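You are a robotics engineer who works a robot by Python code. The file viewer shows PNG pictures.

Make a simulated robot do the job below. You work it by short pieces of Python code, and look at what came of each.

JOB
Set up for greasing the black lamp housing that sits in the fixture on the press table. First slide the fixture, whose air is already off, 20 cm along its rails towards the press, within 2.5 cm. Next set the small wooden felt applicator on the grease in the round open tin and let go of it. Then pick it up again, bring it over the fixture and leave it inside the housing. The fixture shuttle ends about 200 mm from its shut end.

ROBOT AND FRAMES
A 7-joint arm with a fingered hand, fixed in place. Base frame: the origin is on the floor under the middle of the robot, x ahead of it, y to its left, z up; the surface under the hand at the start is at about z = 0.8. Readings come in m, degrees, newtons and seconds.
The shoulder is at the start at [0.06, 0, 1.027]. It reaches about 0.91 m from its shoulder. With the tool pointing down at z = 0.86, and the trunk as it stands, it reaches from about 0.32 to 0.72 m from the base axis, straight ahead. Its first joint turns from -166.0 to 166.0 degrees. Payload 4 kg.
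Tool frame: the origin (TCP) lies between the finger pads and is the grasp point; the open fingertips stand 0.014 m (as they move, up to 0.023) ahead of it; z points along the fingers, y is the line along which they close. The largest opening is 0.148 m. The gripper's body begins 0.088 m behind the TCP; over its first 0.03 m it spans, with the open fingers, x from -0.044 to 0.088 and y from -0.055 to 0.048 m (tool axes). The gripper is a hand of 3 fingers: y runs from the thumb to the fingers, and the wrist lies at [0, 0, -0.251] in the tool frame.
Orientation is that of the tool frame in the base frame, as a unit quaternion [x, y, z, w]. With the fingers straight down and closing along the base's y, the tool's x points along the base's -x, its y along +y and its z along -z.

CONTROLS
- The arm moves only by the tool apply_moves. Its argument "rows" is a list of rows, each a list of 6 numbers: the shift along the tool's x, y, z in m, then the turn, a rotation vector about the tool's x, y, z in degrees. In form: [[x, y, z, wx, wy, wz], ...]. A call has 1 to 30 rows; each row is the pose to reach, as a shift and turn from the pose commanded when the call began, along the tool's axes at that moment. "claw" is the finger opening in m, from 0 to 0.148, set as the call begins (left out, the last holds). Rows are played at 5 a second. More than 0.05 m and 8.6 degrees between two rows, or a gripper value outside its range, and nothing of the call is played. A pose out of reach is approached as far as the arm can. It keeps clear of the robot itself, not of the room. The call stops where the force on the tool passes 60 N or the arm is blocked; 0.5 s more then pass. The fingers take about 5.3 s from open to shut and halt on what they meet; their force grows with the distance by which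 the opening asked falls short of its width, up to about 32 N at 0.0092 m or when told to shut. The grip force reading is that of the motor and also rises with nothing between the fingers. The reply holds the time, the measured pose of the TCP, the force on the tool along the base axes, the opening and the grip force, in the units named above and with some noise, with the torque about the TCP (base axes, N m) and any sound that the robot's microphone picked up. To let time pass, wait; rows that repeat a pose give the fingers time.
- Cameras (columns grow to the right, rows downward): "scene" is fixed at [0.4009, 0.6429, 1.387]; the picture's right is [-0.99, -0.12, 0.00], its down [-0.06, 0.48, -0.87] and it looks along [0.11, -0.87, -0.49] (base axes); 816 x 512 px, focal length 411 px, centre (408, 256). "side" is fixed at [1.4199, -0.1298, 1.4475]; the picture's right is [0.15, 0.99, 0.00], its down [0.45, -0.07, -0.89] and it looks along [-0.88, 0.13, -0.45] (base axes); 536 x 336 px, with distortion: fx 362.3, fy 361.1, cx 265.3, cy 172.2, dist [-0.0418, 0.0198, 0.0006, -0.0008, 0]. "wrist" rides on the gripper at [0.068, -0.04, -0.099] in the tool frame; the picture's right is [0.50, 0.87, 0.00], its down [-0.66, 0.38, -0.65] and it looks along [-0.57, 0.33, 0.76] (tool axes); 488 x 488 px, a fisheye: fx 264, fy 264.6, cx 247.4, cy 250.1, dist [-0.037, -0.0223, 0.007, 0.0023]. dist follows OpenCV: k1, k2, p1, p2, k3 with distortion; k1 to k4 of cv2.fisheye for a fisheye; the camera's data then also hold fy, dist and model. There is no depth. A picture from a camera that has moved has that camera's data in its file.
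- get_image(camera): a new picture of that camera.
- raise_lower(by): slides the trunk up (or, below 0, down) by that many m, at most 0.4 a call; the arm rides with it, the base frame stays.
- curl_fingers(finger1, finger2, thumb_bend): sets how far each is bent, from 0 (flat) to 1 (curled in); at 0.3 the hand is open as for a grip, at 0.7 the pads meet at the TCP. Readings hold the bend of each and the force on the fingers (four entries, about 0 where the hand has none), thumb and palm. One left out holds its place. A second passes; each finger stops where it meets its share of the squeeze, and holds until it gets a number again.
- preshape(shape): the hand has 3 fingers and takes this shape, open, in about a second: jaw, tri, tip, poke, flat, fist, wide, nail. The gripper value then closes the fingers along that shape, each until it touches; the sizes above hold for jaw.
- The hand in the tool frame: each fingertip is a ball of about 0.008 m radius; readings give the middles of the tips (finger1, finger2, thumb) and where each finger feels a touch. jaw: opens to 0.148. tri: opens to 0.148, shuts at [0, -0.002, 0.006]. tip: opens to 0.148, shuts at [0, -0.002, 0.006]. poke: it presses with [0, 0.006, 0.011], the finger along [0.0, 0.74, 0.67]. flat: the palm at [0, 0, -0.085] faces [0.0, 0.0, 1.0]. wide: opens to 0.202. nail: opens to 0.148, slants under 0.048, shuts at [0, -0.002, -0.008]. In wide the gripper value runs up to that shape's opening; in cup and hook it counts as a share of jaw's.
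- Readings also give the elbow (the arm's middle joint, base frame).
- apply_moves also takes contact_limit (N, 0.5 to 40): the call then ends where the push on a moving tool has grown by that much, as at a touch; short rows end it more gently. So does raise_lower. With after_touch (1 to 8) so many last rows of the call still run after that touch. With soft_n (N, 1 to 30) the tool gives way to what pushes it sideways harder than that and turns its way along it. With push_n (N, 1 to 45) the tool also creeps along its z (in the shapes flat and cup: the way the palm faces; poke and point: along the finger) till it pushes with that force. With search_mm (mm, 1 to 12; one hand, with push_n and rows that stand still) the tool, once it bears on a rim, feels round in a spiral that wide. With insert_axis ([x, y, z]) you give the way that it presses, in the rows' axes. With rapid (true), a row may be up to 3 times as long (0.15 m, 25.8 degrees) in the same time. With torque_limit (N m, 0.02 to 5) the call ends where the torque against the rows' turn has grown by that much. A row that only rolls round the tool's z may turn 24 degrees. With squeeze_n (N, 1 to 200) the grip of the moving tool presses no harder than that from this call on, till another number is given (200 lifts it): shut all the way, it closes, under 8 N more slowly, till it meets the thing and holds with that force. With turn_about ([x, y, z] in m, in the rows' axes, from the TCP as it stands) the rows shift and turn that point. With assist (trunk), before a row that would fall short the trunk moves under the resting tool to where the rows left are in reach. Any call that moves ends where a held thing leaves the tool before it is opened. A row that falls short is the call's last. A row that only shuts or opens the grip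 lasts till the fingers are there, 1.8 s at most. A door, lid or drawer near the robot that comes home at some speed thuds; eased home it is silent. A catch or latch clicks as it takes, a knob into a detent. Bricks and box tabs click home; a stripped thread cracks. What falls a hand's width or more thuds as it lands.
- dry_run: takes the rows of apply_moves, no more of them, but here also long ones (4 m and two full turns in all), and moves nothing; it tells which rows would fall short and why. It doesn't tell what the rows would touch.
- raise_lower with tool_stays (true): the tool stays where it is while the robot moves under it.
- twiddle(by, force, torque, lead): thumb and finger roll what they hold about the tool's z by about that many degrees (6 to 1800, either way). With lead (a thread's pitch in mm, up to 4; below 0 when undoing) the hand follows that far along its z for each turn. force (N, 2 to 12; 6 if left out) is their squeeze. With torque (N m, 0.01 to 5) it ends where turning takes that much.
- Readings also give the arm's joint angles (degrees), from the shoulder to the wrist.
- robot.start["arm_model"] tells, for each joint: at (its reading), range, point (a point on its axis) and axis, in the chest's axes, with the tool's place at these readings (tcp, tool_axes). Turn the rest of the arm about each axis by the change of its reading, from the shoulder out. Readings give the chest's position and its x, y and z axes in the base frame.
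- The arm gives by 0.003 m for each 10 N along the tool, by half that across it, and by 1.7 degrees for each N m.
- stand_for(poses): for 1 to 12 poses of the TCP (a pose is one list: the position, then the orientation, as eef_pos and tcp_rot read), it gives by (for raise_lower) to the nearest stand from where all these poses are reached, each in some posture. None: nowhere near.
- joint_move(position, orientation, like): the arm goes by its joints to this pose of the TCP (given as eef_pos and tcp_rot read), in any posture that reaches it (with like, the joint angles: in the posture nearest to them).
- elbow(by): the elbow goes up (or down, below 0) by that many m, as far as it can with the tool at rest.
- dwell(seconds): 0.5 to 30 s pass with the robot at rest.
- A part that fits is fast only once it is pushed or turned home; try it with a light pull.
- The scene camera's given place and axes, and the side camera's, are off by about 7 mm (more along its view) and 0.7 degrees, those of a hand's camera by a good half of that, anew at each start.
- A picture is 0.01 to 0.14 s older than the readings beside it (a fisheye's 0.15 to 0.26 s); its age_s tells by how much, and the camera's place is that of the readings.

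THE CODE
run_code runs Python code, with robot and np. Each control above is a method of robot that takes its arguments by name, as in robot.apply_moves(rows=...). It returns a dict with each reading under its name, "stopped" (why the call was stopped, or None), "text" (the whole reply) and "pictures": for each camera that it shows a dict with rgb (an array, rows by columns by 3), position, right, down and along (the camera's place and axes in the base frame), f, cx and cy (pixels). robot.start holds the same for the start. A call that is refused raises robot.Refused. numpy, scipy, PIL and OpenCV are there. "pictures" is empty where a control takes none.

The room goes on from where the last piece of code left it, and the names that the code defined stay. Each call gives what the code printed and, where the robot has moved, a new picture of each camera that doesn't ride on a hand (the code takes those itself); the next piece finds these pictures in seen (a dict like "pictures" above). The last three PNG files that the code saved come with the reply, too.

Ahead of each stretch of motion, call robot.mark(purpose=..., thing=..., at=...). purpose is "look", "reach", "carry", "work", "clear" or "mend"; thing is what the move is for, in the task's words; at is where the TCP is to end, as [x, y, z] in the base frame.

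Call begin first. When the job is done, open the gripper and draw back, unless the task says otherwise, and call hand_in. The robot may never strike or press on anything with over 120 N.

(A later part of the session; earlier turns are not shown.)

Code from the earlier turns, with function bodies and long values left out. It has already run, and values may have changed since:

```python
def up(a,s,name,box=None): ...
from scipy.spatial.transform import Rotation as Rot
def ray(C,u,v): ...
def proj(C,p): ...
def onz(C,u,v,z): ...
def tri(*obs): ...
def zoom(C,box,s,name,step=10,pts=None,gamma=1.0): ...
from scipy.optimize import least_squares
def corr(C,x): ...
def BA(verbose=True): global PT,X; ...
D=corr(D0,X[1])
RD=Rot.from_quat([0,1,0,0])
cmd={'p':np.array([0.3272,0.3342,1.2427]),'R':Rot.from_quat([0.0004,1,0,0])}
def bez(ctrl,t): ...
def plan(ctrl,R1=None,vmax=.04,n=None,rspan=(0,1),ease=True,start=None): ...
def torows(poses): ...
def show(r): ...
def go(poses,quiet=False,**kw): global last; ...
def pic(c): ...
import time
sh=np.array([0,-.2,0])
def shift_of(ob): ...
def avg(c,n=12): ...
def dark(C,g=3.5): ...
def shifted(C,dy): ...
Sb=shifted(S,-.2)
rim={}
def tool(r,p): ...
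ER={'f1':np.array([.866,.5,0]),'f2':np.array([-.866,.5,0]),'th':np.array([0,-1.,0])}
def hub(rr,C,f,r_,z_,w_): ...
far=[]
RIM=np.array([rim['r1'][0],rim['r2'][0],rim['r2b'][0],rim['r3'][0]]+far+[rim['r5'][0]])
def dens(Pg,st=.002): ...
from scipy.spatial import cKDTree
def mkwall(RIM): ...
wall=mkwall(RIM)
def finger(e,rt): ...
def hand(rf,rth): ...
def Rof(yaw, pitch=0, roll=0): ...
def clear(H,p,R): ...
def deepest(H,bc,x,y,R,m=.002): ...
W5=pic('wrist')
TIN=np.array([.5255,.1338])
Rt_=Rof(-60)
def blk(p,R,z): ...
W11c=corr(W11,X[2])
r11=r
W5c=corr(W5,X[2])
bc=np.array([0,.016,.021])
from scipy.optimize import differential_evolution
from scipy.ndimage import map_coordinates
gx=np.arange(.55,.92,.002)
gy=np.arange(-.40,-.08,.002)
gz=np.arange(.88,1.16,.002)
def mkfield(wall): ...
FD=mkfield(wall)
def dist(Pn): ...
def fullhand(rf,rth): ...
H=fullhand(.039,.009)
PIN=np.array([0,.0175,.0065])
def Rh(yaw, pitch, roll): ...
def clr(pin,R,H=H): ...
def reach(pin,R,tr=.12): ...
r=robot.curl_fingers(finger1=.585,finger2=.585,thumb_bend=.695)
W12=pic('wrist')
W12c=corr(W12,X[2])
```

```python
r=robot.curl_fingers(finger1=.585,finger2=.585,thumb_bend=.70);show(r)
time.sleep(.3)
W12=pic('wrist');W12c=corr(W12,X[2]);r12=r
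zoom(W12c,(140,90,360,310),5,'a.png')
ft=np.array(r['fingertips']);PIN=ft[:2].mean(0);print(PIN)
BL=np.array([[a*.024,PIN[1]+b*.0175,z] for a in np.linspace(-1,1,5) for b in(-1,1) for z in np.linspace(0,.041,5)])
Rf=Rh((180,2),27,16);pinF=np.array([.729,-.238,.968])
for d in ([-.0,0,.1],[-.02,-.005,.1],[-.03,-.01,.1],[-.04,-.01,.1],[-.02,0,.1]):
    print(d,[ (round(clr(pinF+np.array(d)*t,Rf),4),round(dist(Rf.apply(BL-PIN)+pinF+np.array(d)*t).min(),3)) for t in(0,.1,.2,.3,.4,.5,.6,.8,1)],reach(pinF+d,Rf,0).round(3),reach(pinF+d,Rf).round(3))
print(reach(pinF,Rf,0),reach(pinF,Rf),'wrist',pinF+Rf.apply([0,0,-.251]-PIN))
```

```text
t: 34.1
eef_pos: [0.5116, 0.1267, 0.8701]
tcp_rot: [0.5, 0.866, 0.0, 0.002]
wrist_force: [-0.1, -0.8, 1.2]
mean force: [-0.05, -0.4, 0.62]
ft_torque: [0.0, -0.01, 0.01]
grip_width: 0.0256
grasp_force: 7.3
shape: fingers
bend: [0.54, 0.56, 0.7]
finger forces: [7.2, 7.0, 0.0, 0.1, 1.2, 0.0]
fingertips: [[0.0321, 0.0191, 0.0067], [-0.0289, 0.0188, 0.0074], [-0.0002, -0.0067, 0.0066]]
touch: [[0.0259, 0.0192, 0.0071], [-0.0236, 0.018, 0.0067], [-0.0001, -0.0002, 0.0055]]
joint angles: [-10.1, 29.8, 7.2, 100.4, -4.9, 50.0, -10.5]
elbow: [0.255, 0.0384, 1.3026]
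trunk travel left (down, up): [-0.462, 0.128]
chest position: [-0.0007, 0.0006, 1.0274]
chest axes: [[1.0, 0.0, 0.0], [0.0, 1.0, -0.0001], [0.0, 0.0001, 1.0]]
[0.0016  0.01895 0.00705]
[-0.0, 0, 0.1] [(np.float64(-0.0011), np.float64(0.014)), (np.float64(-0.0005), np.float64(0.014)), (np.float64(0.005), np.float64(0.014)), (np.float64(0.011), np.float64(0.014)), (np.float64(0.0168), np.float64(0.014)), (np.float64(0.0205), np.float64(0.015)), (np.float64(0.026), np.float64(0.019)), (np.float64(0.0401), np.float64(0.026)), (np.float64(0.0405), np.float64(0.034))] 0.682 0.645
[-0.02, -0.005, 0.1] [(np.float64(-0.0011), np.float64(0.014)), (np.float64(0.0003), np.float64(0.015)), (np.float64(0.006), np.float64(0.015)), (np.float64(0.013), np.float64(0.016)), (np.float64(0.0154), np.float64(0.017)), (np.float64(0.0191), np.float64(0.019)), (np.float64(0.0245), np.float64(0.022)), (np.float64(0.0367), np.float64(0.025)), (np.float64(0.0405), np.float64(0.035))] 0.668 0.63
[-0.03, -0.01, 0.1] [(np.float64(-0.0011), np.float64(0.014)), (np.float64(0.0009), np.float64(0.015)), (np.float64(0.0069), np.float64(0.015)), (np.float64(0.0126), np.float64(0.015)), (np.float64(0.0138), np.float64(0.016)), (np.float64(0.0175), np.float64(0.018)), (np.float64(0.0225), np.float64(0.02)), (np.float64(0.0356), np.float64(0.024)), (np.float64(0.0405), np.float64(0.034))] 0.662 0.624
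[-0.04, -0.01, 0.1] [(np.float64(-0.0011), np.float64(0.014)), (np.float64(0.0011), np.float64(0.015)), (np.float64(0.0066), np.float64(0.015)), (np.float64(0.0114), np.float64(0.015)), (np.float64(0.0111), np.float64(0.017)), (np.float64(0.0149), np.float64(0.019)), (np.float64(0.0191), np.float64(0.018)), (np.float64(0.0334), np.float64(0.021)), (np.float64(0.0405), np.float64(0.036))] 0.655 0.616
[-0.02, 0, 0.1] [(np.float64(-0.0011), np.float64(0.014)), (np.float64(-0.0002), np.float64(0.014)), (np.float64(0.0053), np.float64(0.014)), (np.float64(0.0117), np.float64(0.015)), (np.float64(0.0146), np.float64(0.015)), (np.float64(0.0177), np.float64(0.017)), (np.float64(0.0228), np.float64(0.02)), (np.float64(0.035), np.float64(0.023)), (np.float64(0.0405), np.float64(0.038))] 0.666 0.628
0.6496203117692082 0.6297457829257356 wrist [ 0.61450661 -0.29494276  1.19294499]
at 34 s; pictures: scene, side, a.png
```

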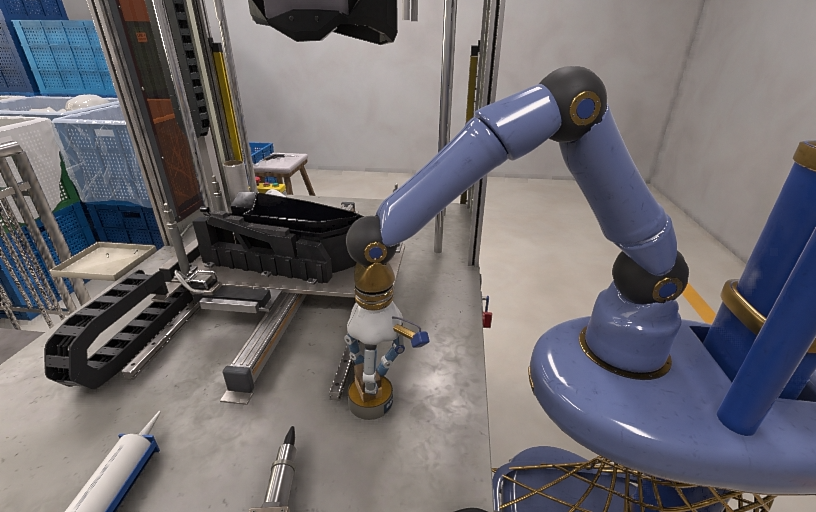

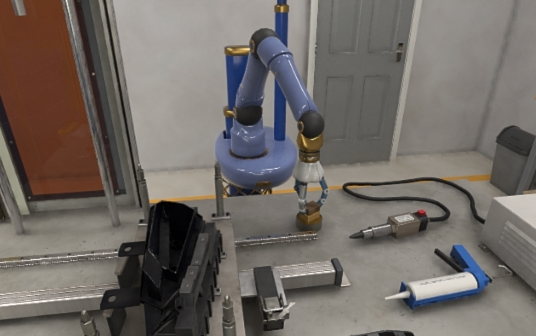

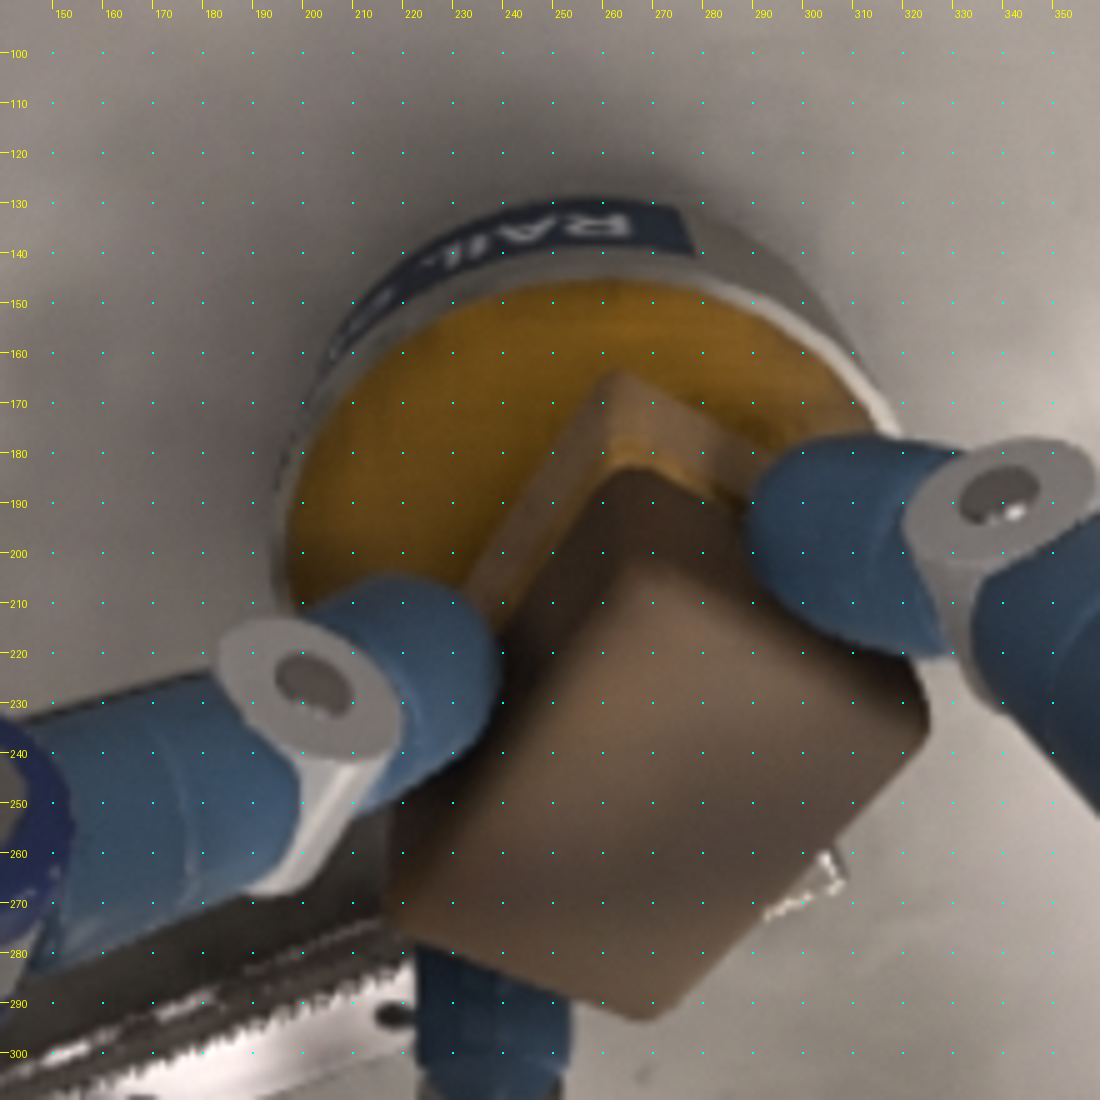

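```python
Rf=Rh((180,1),28,18);pinF=np.array([.728,-.238,.968])
tcpF=pinF-Rf.apply(PIN)
robot.mark(purpose='carry',thing='wooden felt applicator into the lamp housing',at=[float(x) for x in tcpF])
r=robot.raise_lower(by=.11);show(r)
cmd['p']=cmd['p']+[0,0,.11];cmd['R']=Rt_
hov=tcpF+[-.022,-.007,.08]
pl=plan([[.55,.09,1.09],[.68,-.10,1.14],[hov[0]-.012,hov[1],hov[2]+.055],hov],Rf,rspan=(0,.96),n=28)
for p,R in pl:
    q=np.r_[R.apply(H[0]),R.apply(BL)]+p
    dA=np.linalg.norm(q-np.c_[np.full(len(q),.544),np.full(len(q),-.129),np.minimum(q[:,2],1.05)],axis=1).min()
    print(p.round(3),'low',q[:,2].min().round(3),'wall',dist(q).min().round(3),'postA',dA.round(3))
rows=np.array(torows(pl));print(np.abs(np.linalg.norm(np.diff(rows[:,3:],axis=0),axis=1)).max())
print(robot.dry_run(rows=torows(pl+[(tcpF,Rf)]))['text'])
```

```text
t: 36.0
eef_pos: [0.5128, 0.1272, 0.9792]
tcp_rot: [0.501, 0.866, -0.001, 0.001]
wrist_force: [0.2, 0.2, 0.1]
ft_torque: [-0.01, 0.01, 0.03]
grip_width: 0.0258
grasp_force: 7.7
shape: fingers
bend: [0.54, 0.56, 0.7]
finger forces: [7.1, 6.9, 0.1, 0.0, 1.0, 0.0]
fingertips: [[0.0321, 0.0191, 0.0067], [-0.0289, 0.0188, 0.0074], [-0.0002, -0.0067, 0.0066]]
touch: [[0.026, 0.0191, 0.0069], [-0.0236, 0.0176, 0.0076], [-0.0007, 0.001, 0.0056]]
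joint angles: [-10.1, 29.8, 7.3, 100.5, -5.0, 49.9, -10.3]
elbow: [0.2543, 0.0385, 1.4129]
trunk travel left (down, up): [-0.572, 0.018]
chest position: [0.0011, 0.0008, 1.1371]
chest axes: [[1.0, 0.0, -0.0001], [0.0, 1.0, -0.0001], [0.0001, 0.0001, 1.0]]
[0.512 0.126 0.982] low 0.941 wall 0.06 postA 0.225
[0.514 0.124 0.986] low 0.945 wall 0.06 postA 0.222
[0.517 0.121 0.993] low 0.951 wall 0.06 postA 0.217
[0.521 0.117 1.002] low 0.96 wall 0.06 postA 0.209
[0.527 0.11  1.012] low 0.97 wall 0.06 postA 0.2
[0.534 0.101 1.023] low 0.98 wall 0.06 postA 0.188
[0.542 0.09  1.034] low 0.991 wall 0.06 postA 0.175
[0.551 0.077 1.046] low 1.002 wall 0.06 postA 0.161
[0.561 0.062 1.056] low 1.012 wall 0.06 postA 0.147
[0.572 0.046 1.067] low 1.022 wall 0.06 postA 0.134
[0.583 0.027 1.076] low 1.03 wall 0.06 postA 0.121
[0.595 0.008 1.084] low 1.038 wall 0.06 postA 0.11
[ 0.606 -0.013  1.091] low 1.045 wall 0.06 postA 0.101
[ 0.618 -0.034  1.097] low 1.05 wall 0.06 postA 0.095
[ 0.629 -0.056  1.102] low 1.054 wall 0.06 postA 0.094
[ 0.639 -0.078  1.106] low 1.057 wall 0.06 postA 0.097
[ 0.649 -0.1    1.108] low 1.058 wall 0.06 postA 0.101
[ 0.658 -0.121  1.108] low 1.057 wall 0.06 postA 0.107
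[ 0.666 -0.142  1.108] low 1.056 wall 0.06 postA 0.116
[ 0.674 -0.162  1.105] low 1.053 wall 0.056 postA 0.126
[ 0.68  -0.18   1.102] low 1.048 wall 0.051 postA 0.136
[ 0.685 -0.196  1.096] low 1.042 wall 0.048 postA 0.145
[ 0.689 -0.21   1.089] low 1.034 wall 0.045 postA 0.153
[ 0.693 -0.22   1.081] low 1.026 wall 0.038 postA 0.158
[ 0.695 -0.226  1.072] low 1.017 wall 0.032 postA 0.159
[ 0.697 -0.229  1.065] low 1.009 wall 0.028 postA 0.159
[ 0.698 -0.229  1.06 ] low 1.004 wall 0.025 postA 0.158
[ 0.698 -0.229  1.058] low 1.003 wall 0.024 postA 0.158
6.544018672563941
every row is in reach
fingertips at the last pose, as now bent (base frame): [[0.756, -0.238, 0.983], [0.702, -0.238, 0.954], [0.723, -0.215, 0.975]]
at 36 s; pictures: scene, side
```

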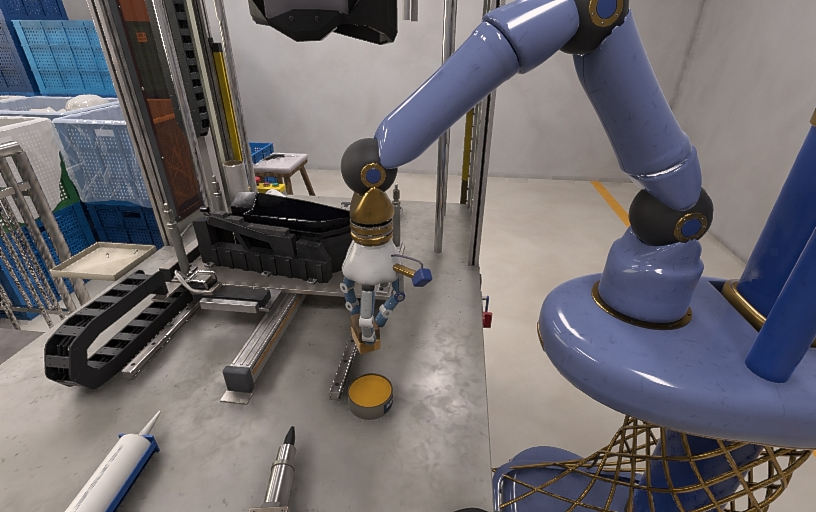

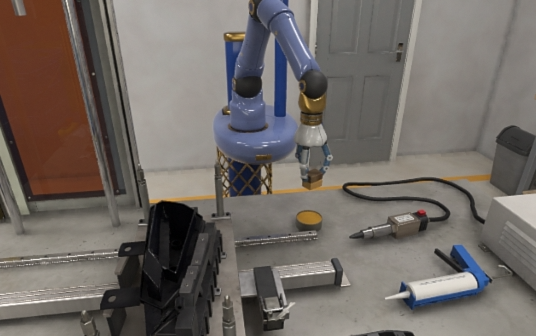

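```python
r=go(pl)
time.sleep(.4)
W13=avg('wrist',10);W13c=corr(W13,X[2]);r13=r
S13=corr(pic('scene'),X[0]);D13=corr(pic('side'),X[1])
Rm=Rot.from_quat(r['tcp_rot']);hp=Rm.apply(np.array(r['fingertips']))+r['eef_pos']
zoom(dark(W13c,1.5),(0,0,488,488),3,'a.png',gamma=.55,step=20,pts=dens(RIM,.01))
zoom(S13,(240,110,400,260),7,'b.png',gamma=.7,pts=np.r_[RIM,hp])
zoom(D13,(100,110,240,290),7,'c.png',gamma=.6,pts=np.r_[RIM,hp])
```

```text
t: 41.9
eef_pos: [0.6983, -0.2309, 1.0583]
tcp_rot: [0.958, 0.045, 0.237, -0.153]
wrist_force: [0.0, -0.3, 0.2]
ft_torque: [-0.01, -0.03, -0.07]
grip_width: 0.0258
grasp_force: 7.1
shape: fingers
bend: [0.54, 0.56, 0.7]
finger forces: [6.9, 6.9, 0.0, 0.1, 0.9, 0.0]
fingertips: [[0.0321, 0.0191, 0.0067], [-0.0289, 0.0188, 0.0074], [-0.0002, -0.0067, 0.0066]]
touch: [[0.0251, 0.0188, 0.0068], [-0.0234, 0.018, 0.0065], [0.0003, 0.0015, 0.0064]]
joint angles: [27.5, 52.8, -6.6, 51.2, 38.5, 66.8, 41.0]
elbow: [0.3149, -0.135, 1.3117]
joints allow a turn about the tool's z of: [140.0, -230.0]
trunk travel left (down, up): [-0.572, 0.018]
chest position: [0.0011, 0.0006, 1.1371]
chest axes: [[1.0, 0.0, -0.0001], [0.0, 1.0, 0.0001], [0.0001, -0.0001, 1.0]]
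wrist std 4.297288743666166
at 42 s; pictures: scene, side, a.png, b.png, c.png
```

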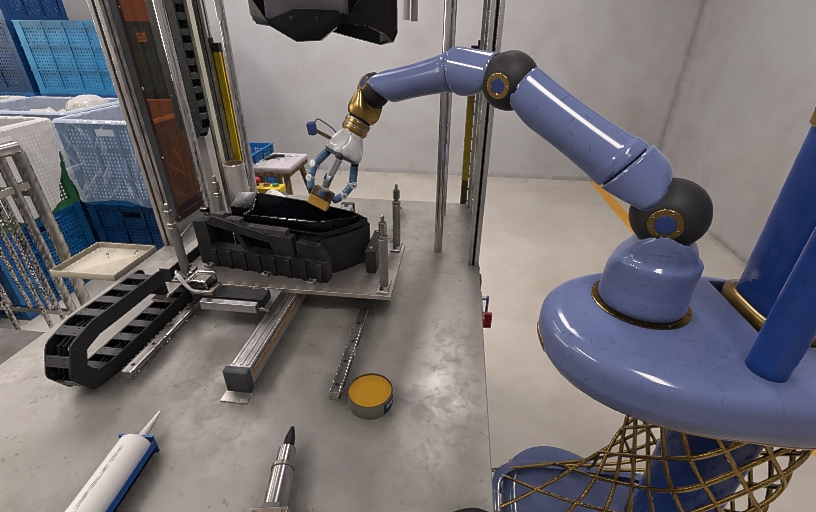

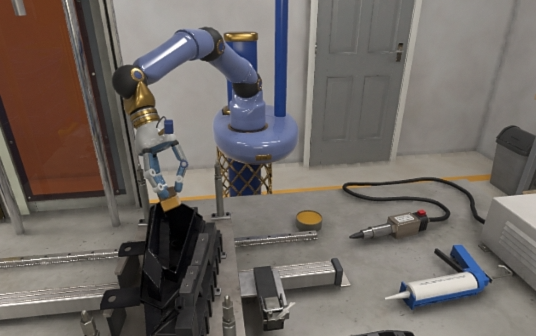

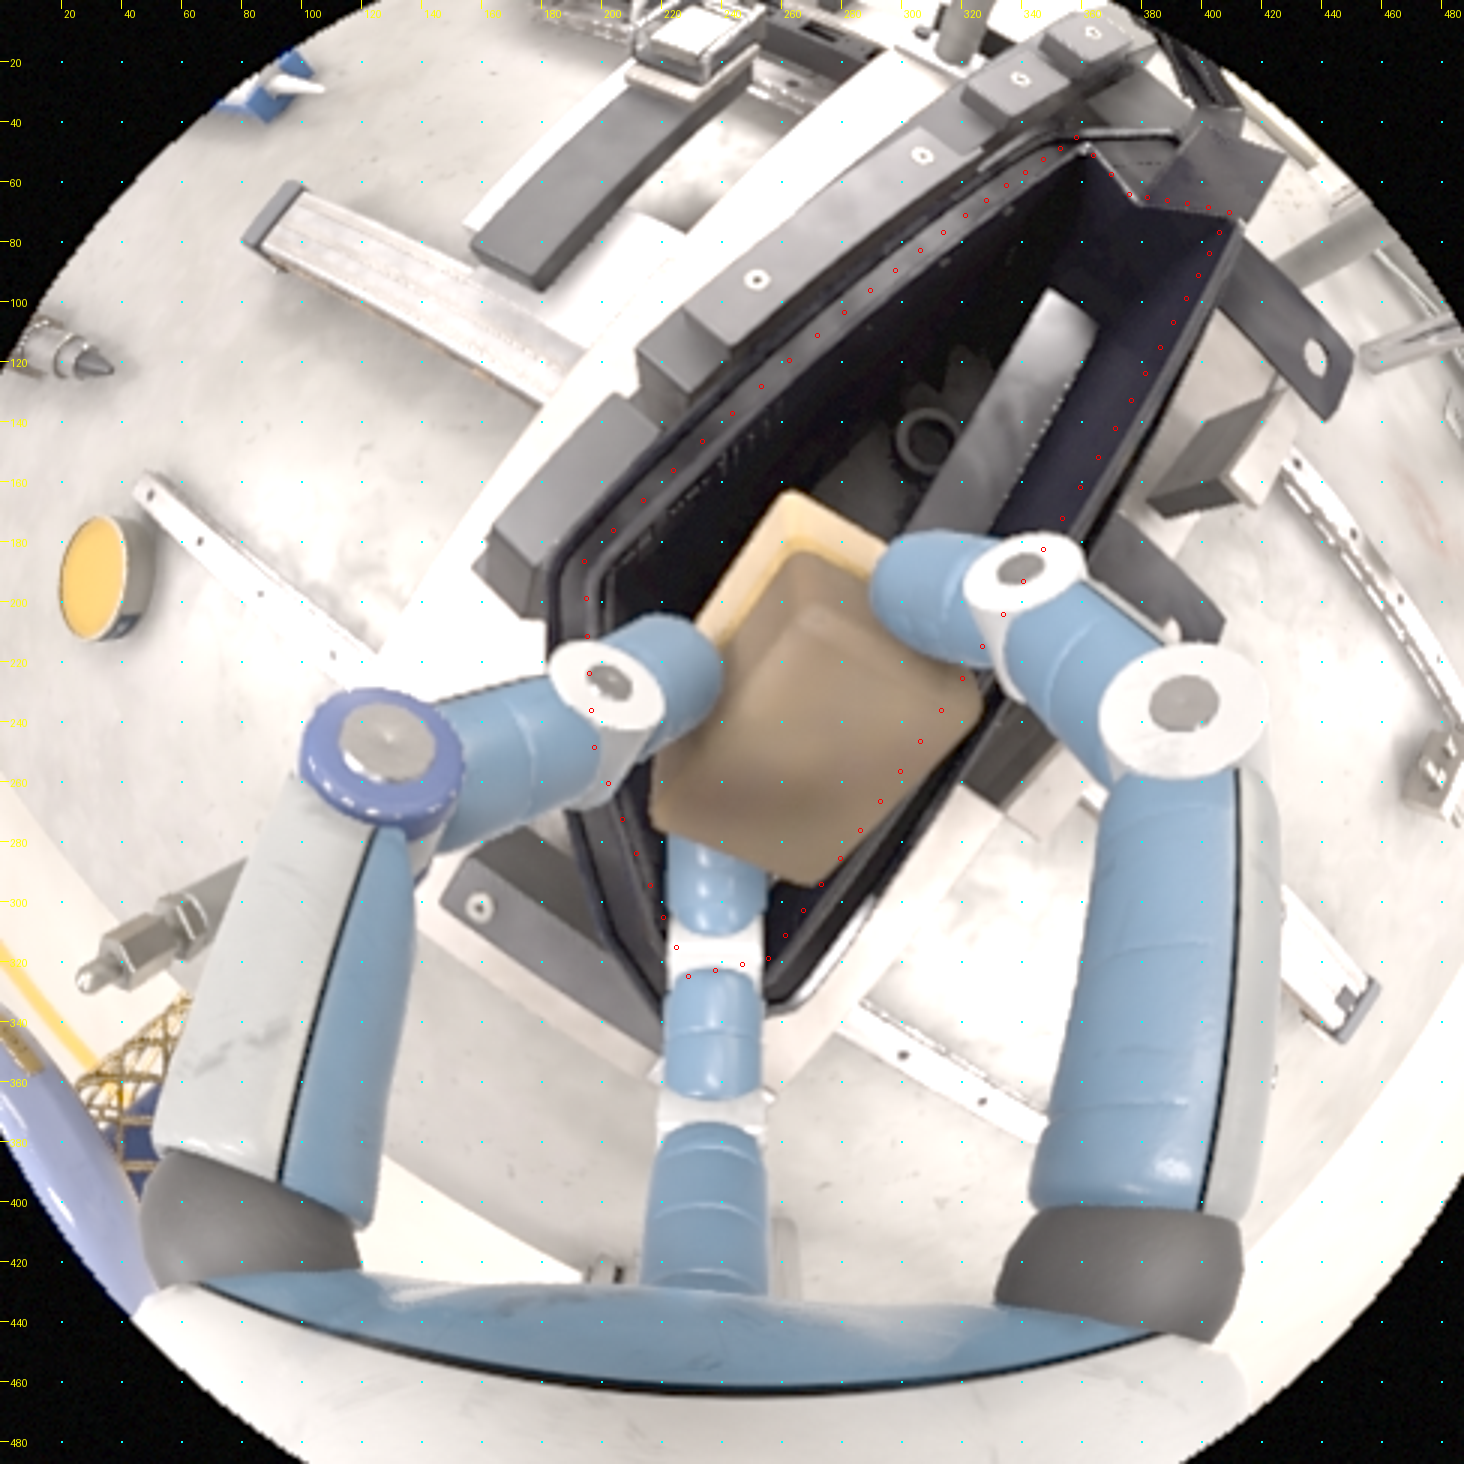

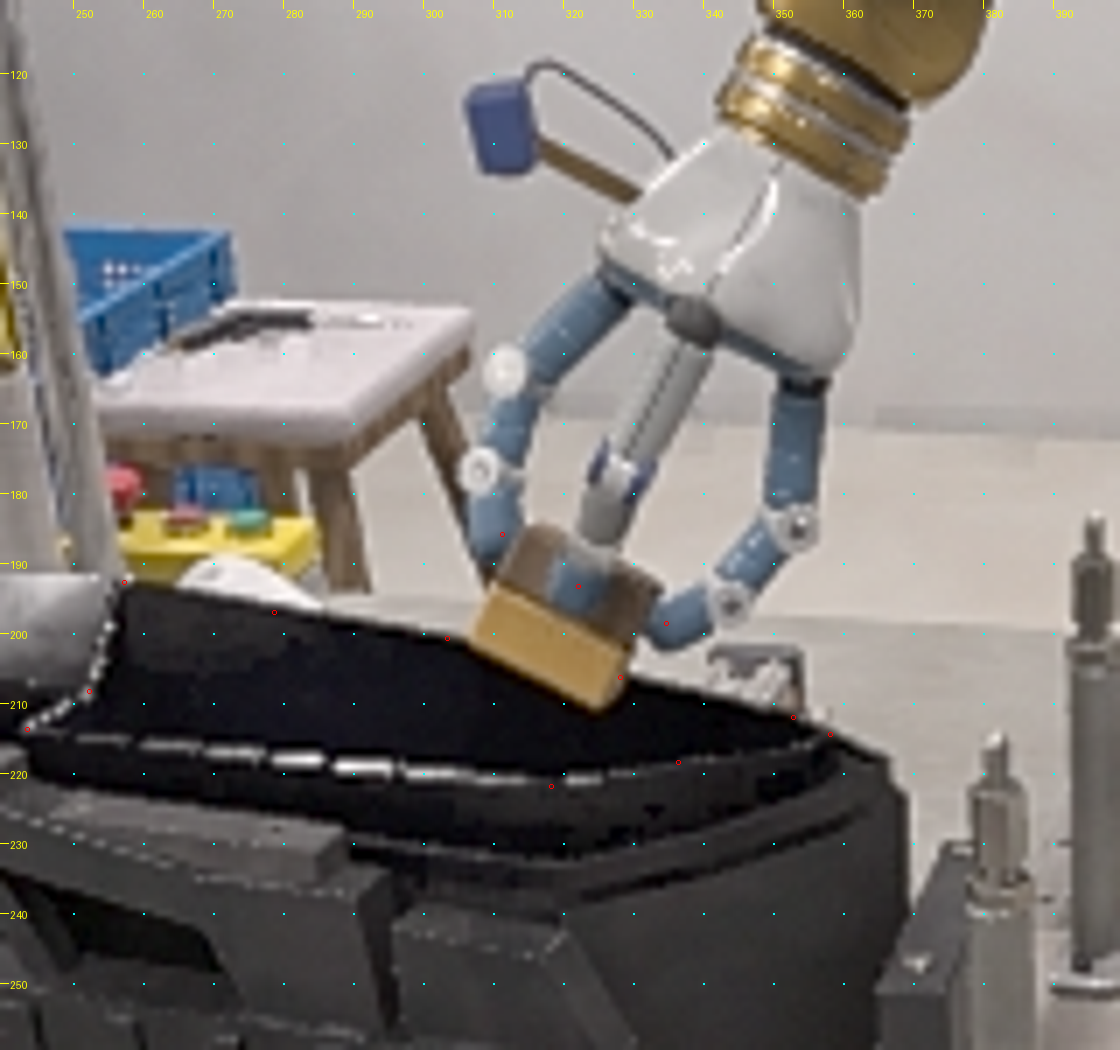

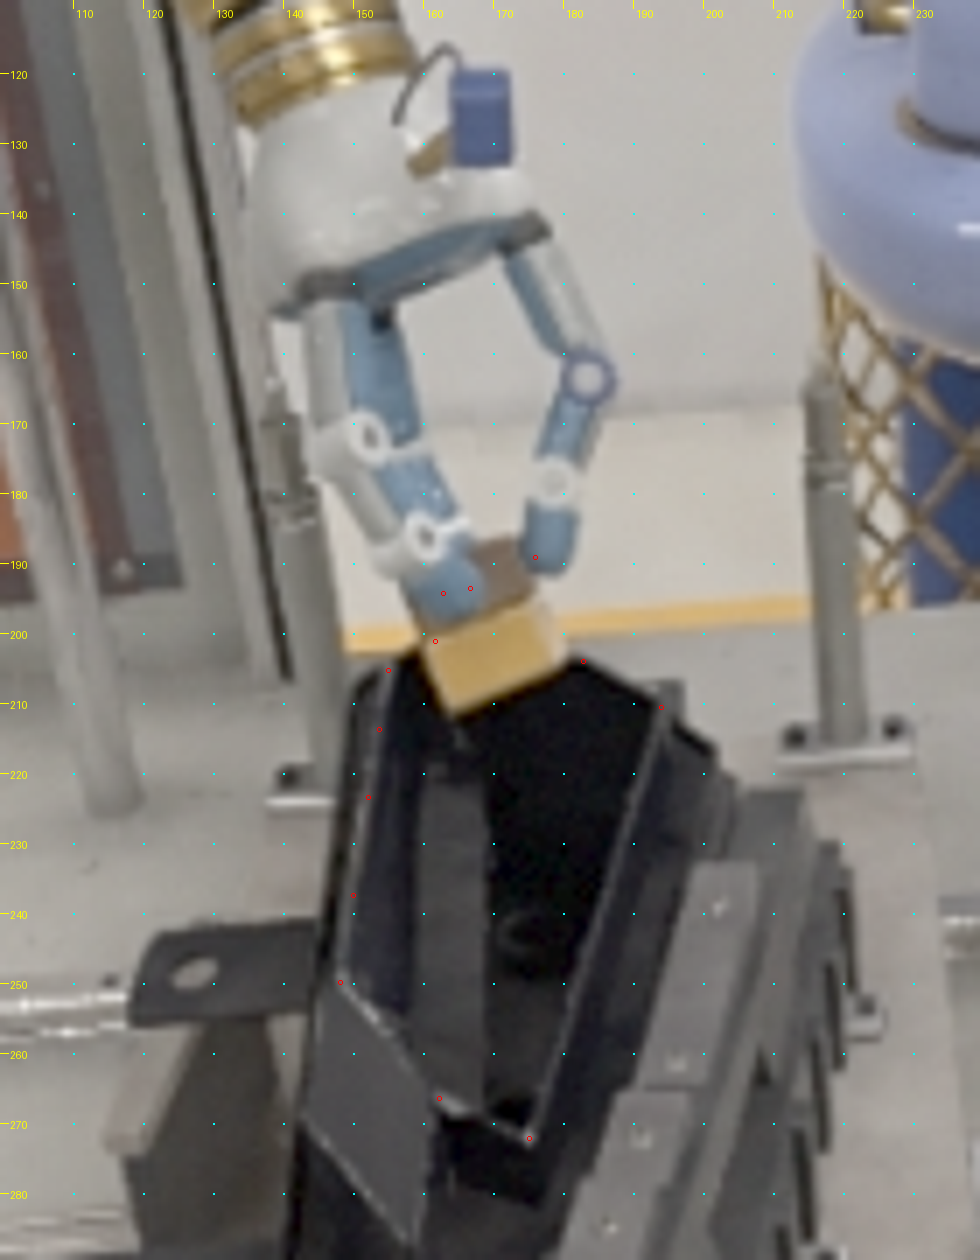

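```python
ob=[(PT['s1']+sh,251.5,92.5),(PT['s2']+sh,307,51.3),(PT['s3']+sh,339.7,26),(PT['s4']+sh,364,10.3),(PT['A']+sh,28,326),(np.r_[TIN,.827],30,192),(PT['wt'],37.5,123),(PT['gt'],108,29.7),(PT['rh'],49.5,164.5),(rim['r1'][0],361,48),(rim['r5'][0],379.5,67.5),(rim['r4'][0],413,73)]
f=lambda x:np.r_[np.concatenate([proj(corr(W13c,x),p)-[u,v] for p,u,v in ob]),x[:3]/.003,x[3:]/.005]
s=least_squares(f,np.zeros(6),x_scale=.01,loss='soft_l1');Wq=corr(W13c,s.x);print((Wq['position']-W13c['position']).round(4),np.degrees(s.x[3:]).round(2),f(s.x).round(1),Wq['position'])
def plane(C,a,b):
    o,d1=ray(C,*a);_,d2=ray(C,*b);n=np.cross(d1,d2);return o,n/np.linalg.norm(n)
def hit(C,uv,pln):
    o,d=ray(C,*uv);return o+d*((pln[0]-o)@pln[1])/(d@pln[1])
pe=plane(Wq,(349,96),(303,173))
print('shelf edge from D',[hit(D,uv,pe).round(4) for uv in[(168.7,224),(169,245),(168.7,265)]])
print('shelf edge from W5',[hit(W5c,uv,pe).round(4) for uv in[(86,258),(86.3,280),(87,300)]])
pw=plane(Wq,(366,107),(330,174))
print('shelf/wall from D',[hit(D,uv,pw).round(4) for uv in[(159.7,222),(159,240),(158.3,255)]])
print('boss2',tri((Wq,308.5,146),(D,173,268.5),(W5c,96.5,262.5)))
pr=plane(D,(194.5,211),(175,272))
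print('+y rim',[onz(Wq,u,v,.997).round(4) for u,v in[(199,192),(220,165),(260,125),(300,92),(340,62)]])
print('-y rim',[onz(Wq,u,v,z).round(4) for u,v,z in[(360,172,1.016),(385,125,1.024),(300,265,.993),(270,302,.988)]])
zoom(dark(Wq,4),(180,40,420,330),5,'a.png',gamma=.6,step=10,pts=dens(RIM,.01))
```

```text
[0.0004 0.0043 0.0004] [ 0.04  0.02 -0.02] [ 0.8 -0.7 -1.9  0.1 -0.1 -0.2 -1.3 -0.1 -0.8  0.4  1.6 -0.1 -0.3  0.1
 -0.3 -0.7  1.6 -0.2  0.8  0.6  0.   0.5 -0.1 -0.2 -1.1 -0.9 -0.3  0.1
  0.1 -0.1] [ 0.71065271 -0.22502374  1.18081277]
shelf edge from D [array([ 0.7487, -0.2408,  0.9975]), array([ 0.7708, -0.2431,  0.9586]), array([ 0.8508, -0.2355,  0.9714])]
shelf edge from W5 [array([ 0.7539, -0.244 ,  0.9628]), array([ 0.8004, -0.2403,  0.9635]), array([ 0.85  , -0.2362,  0.9657])]
shelf/wall from D [array([ 0.6903, -0.2699,  0.9658]), array([ 0.7441, -0.2673,  0.9544]), array([ 0.7776, -0.2672,  0.9398])]
boss2 (array([ 0.8039, -0.2369,  0.9225]), [0.0022, 0.0009, 0.0026])
+y rim [array([ 0.7031, -0.1886,  0.997 ]), array([ 0.7272, -0.1896,  0.997 ]), array([ 0.7683, -0.1949,  0.997 ]), array([ 0.8109, -0.2023,  0.997 ]), array([ 0.8633, -0.2109,  0.997 ])]
-y rim [array([ 0.7788, -0.2694,  1.016 ]), array([ 0.8189, -0.2646,  1.024 ]), array([ 0.7026, -0.2785,  0.993 ]), array([ 0.6658, -0.2787,  0.988 ])]
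at 42 s; pictures: a.png
```

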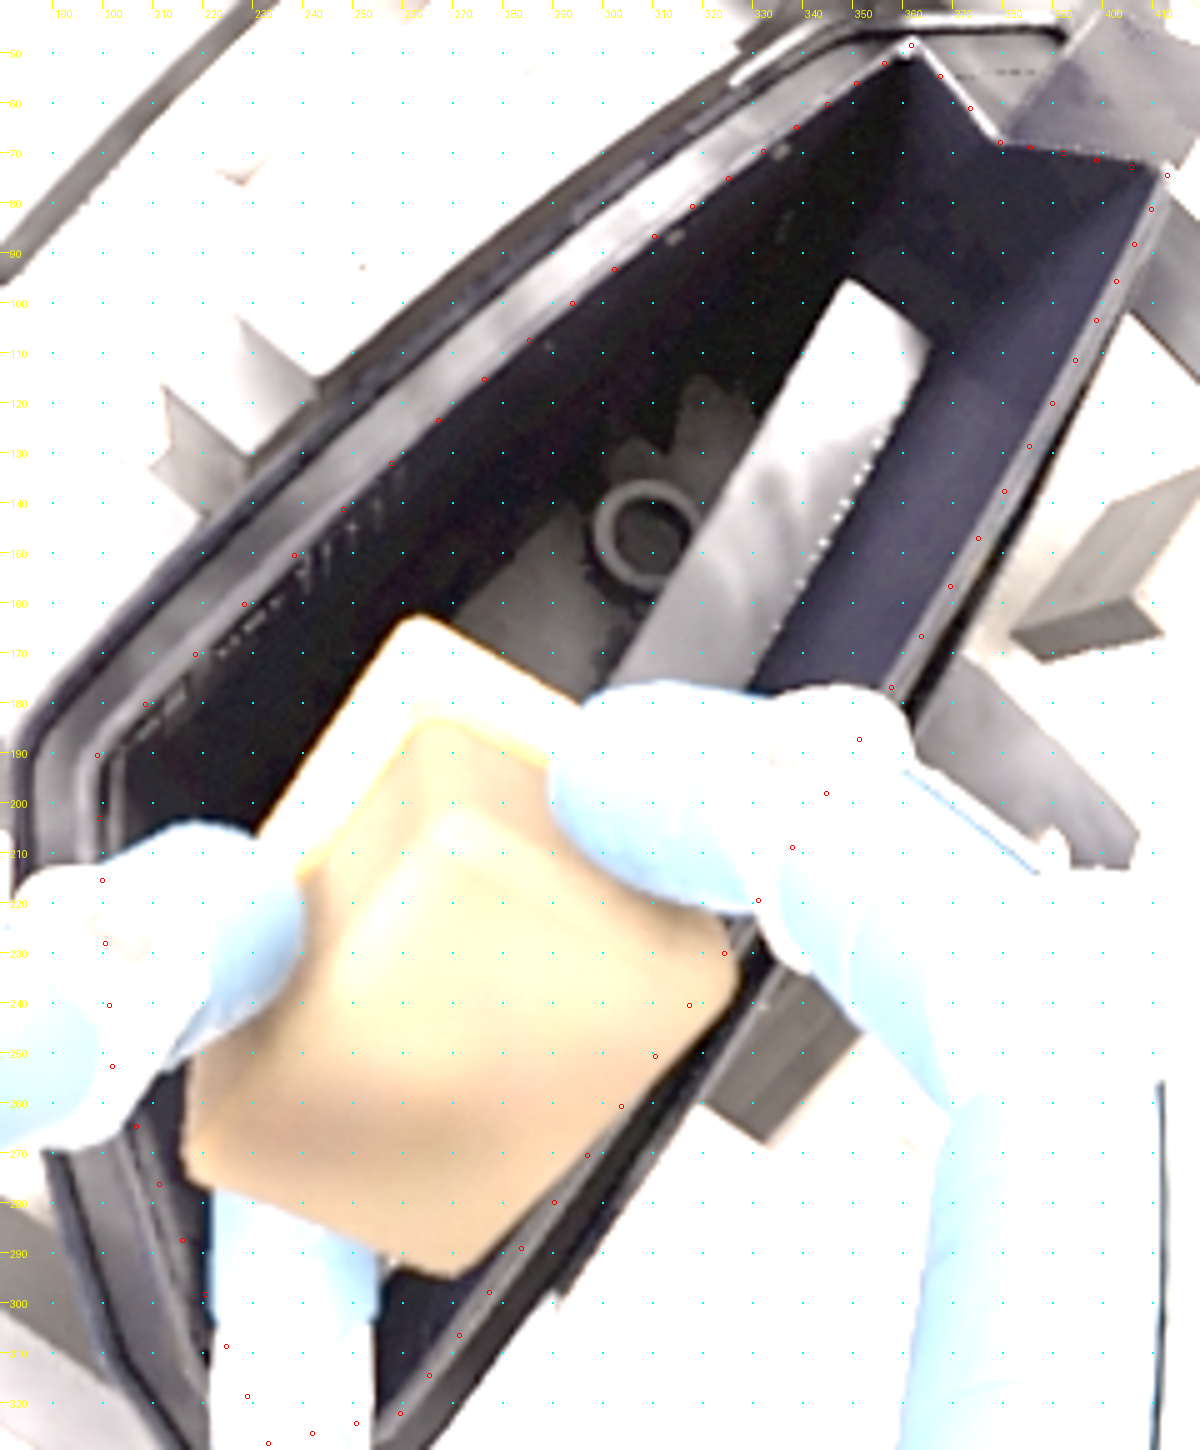

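```python
print('floor edge',[onz(Wq,u,v,.91).round(4) for u,v in[(270,164),(295,143),(318,115)]])
print('side block',tri((Wq,204,131),(Sb,257,291)),tri((Wq,163,176),(Sb,283,297)),tri((Wq,157,188),(Sb,293,315)),tri((Wq,212,115),(Sb,251,286)),tri((Wq,228,101),(Sb,243,277)))
RIM2=np.array([rim['r1'][0],[.811,-.2023,.996],[.768,-.195,.997],[.727,-.1896,.997],[.7035,-.1884,.998],rim['r2b'][0],rim['r3'][0]]+far+[rim['r5'][0]])
rp=dens(RIM2);cen=np.array([.76,-.237])
wp=[]
for t in np.linspace(0,1,46):
    q=rp.copy();q[:,:2]=cen+(rp[:,:2]-cen)*[1-.12*t,1-.3*t];q[:,2]=rp[:,2]*(1-t)+.905*t;wp.append(q)
shelf=np.array([[x,-.244+.082*(x-.754)-w,z] for x in np.arange(.68,.85,.002) for w in np.arange(0,.024,.002) for z in(.962,.958)])
sideb=np.array([[x,y,z] for x in np.arange(.69,.9,.003) for y in np.arange(-.18,-.148,.003) for z in np.arange(.9,(.965 if x<.765 else .985),.004)])
FD=mkfield(cKDTree(np.r_[np.concatenate(wp),shelf,sideb]))
H2=fullhand(.041,.082)
def clr2(pin,R): return clr(pin,R,H2),dist(R.apply(BL-PIN)+pin).min()-.001
for zp in(.945,.955):
    def cost(v):
        R=Rh((180,v[2]),v[3],v[4]);pin=np.array([v[0],v[1],zp])
        return -min(min(clr2(pin+[0,0,dz],R)) for dz in(0,.015,.03,.045))+max(0,reach(pin+[0,0,.06],R,.11)-.652)+v[3]*2e-5
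    s=differential_evolution(cost,[(.735,.755),(-.24,-.21),(-15,15),(15,32),(-10,15)],seed=1,maxiter=60,popsize=12,tol=1e-4,polish=False)
    v=s.x;print(zp,v.round(3),'clear',round(-s.fun,4),np.round(clr2(np.array([v[0],v[1],zp]),Rh((180,v[2]),v[3],v[4])),4))
for pt,ro,yw,x,y in[(22,0,-4,.748,-.223),(24,3,-4,.748,-.223),(20,0,-4,.748,-.222),(22,-3,-4,.748,-.222)]:
    R=Rh((180,yw),pt,ro);print(pt,ro,[np.round(clr2(np.array([x,y,z]),R),4).tolist() for z in(.945,.955,.965,.98,1.0,1.015)],reach(np.array([x,y,1.015]),R,.11).round(3),reach(np.array([x,y,.95]),R,.11).round(3))
```

```text
floor edge [array([ 0.7659, -0.2142,  0.91  ]), array([ 0.8013, -0.222 ,  0.91  ]), array([ 0.8464, -0.2234,  0.91  ])]
side block (array([ 0.7484, -0.1522,  0.9611]), [0.0008, 0.0008]) (array([ 0.6958, -0.1446,  0.9577]), [0.0008, 0.0008]) (array([ 0.6791, -0.1353,  0.9254]), [0.0004, 0.0004]) (array([ 0.7605, -0.1529,  0.971 ]), [0.001, 0.001]) (array([ 0.7754, -0.16  ,  0.9847]), [0.0001, 0.0001])
0.945 [ 0.737 -0.225  2.249 17.464 -0.869] clear 0.0005 [0.0008 0.0009]
0.955 [ 0.736 -0.225  3.539 17.307 -1.819] clear 0.0011 [0.0014 0.0014]
22 0 [[0.0005, 0.0001], [0.0018, 0.0008], [0.0031, 0.0003], [0.007, 0.0002], [0.0154, 0.0035], [0.02, 0.0085]] 0.634 0.626
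24 3 [[0.001, -0.0], [0.0023, -0.0002], [0.0036, 0.0006], [0.0065, 0.0004], [0.0158, 0.0048], [0.0197, 0.0071]] 0.629 0.621
20 0 [[0.001, 0.0001], [0.0023, 0.0001], [0.0036, 0.001], [0.0085, 0.0013], [0.0148, 0.0046], [0.0203, 0.0075]] 0.643 0.634
22 -3 [[-0.0017, 0.0004], [-0.0004, 0.0011], [0.0009, -0.0002], [0.0053, -0.0007], [0.0139, 0.0032], [0.0188, 0.0092]] 0.631 0.622
at 42 s; pictures: none, as the robot has not moved
```

```python
Rf=Rh((180,-1),19,0);bias=np.array([0,-.002,0])
pinF=np.array([.742,-.2235,.945]);tcpF=pinF-Rf.apply(PIN)+bias
mid=tcpF+[0,0,.071]
pl=plan([[mid[0]-.004,mid[1],mid[2]+.03],mid],Rf,n=8,rspan=(0,.85))
cl=[(round(clr(p+R.apply(PIN)-bias,R),4),round(float(dist(R.apply(BL)+p-bias).min()),4)) for p,R in pl];print(np.array(cl).tolist())
assert np.min(cl)>.003
robot.mark(purpose='carry',thing='wooden felt applicator into the lamp housing',at=[float(x) for x in tcpF])
r=go(pl)
time.sleep(.4)
W14=avg('wrist',10);W14c=corr(W14,X[2]);r14=r
S14=corr(pic('scene'),X[0]);D14=corr(avg('side',6),X[1])
Rm=Rot.from_quat(r['tcp_rot']);hp=Rm.apply(np.array(r['fingertips']))+r['eef_pos']
edge=np.array([[x,-.244+.082*(x-.754),.962] for x in np.arange(.68,.85,.01)])
zoom(dark(W14c,2),(0,0,488,488),3,'a.png',gamma=.55,step=20,pts=np.r_[dens(RIM2,.01),edge])
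zoom(S14,(240,110,400,260),7,'b.png',gamma=.7,pts=np.r_[RIM2,hp])
zoom(D14,(120,140,220,280),9,'c.png',gamma=.5,pts=np.r_[RIM2,hp,edge])
```

```text
[[0.0342, 0.0228], [0.0344, 0.0229], [0.034, 0.0233], [0.0319, 0.0192], [0.0283, 0.0152], [0.0196, 0.012], [0.0126, 0.0099], [0.0099, 0.0095]]
t: 43.9
eef_pos: [0.7392, -0.2069, 1.023]
tcp_rot: [0.986, -0.007, 0.166, 0.001]
wrist_force: [-0.3, -0.5, -0.1]
ft_torque: [-0.01, 0.01, 0.01]
grip_width: 0.0258
grasp_force: 7.4
shape: fingers
bend: [0.54, 0.56, 0.7]
finger forces: [6.9, 7.0, 0.1, 0.1, 0.9, 0.0]
fingertips: [[0.0321, 0.0191, 0.0067], [-0.0289, 0.0188, 0.0074], [-0.0002, -0.0067, 0.0066]]
touch: [[0.0264, 0.0195, 0.0076], [-0.0239, 0.0178, 0.0062], [0.0, 0.0016, 0.0058]]
joint angles: [12.5, 59.9, -19.1, 40.9, 25.3, 63.8, 63.2]
elbow: [0.3592, -0.0771, 1.2756]
joints allow a turn about the tool's z of: [110.0, -250.0]
trunk travel left (down, up): [-0.572, 0.018]
chest position: [0.0012, 0.0007, 1.1371]
chest axes: [[1.0, 0.0, -0.0002], [0.0, 1.0, 0.0], [0.0002, 0.0, 1.0]]
wrist std 4.2279976503842045
side std 0.6640081044467102
at 44 s; pictures: scene, side, a.png, b.png, c.png
```

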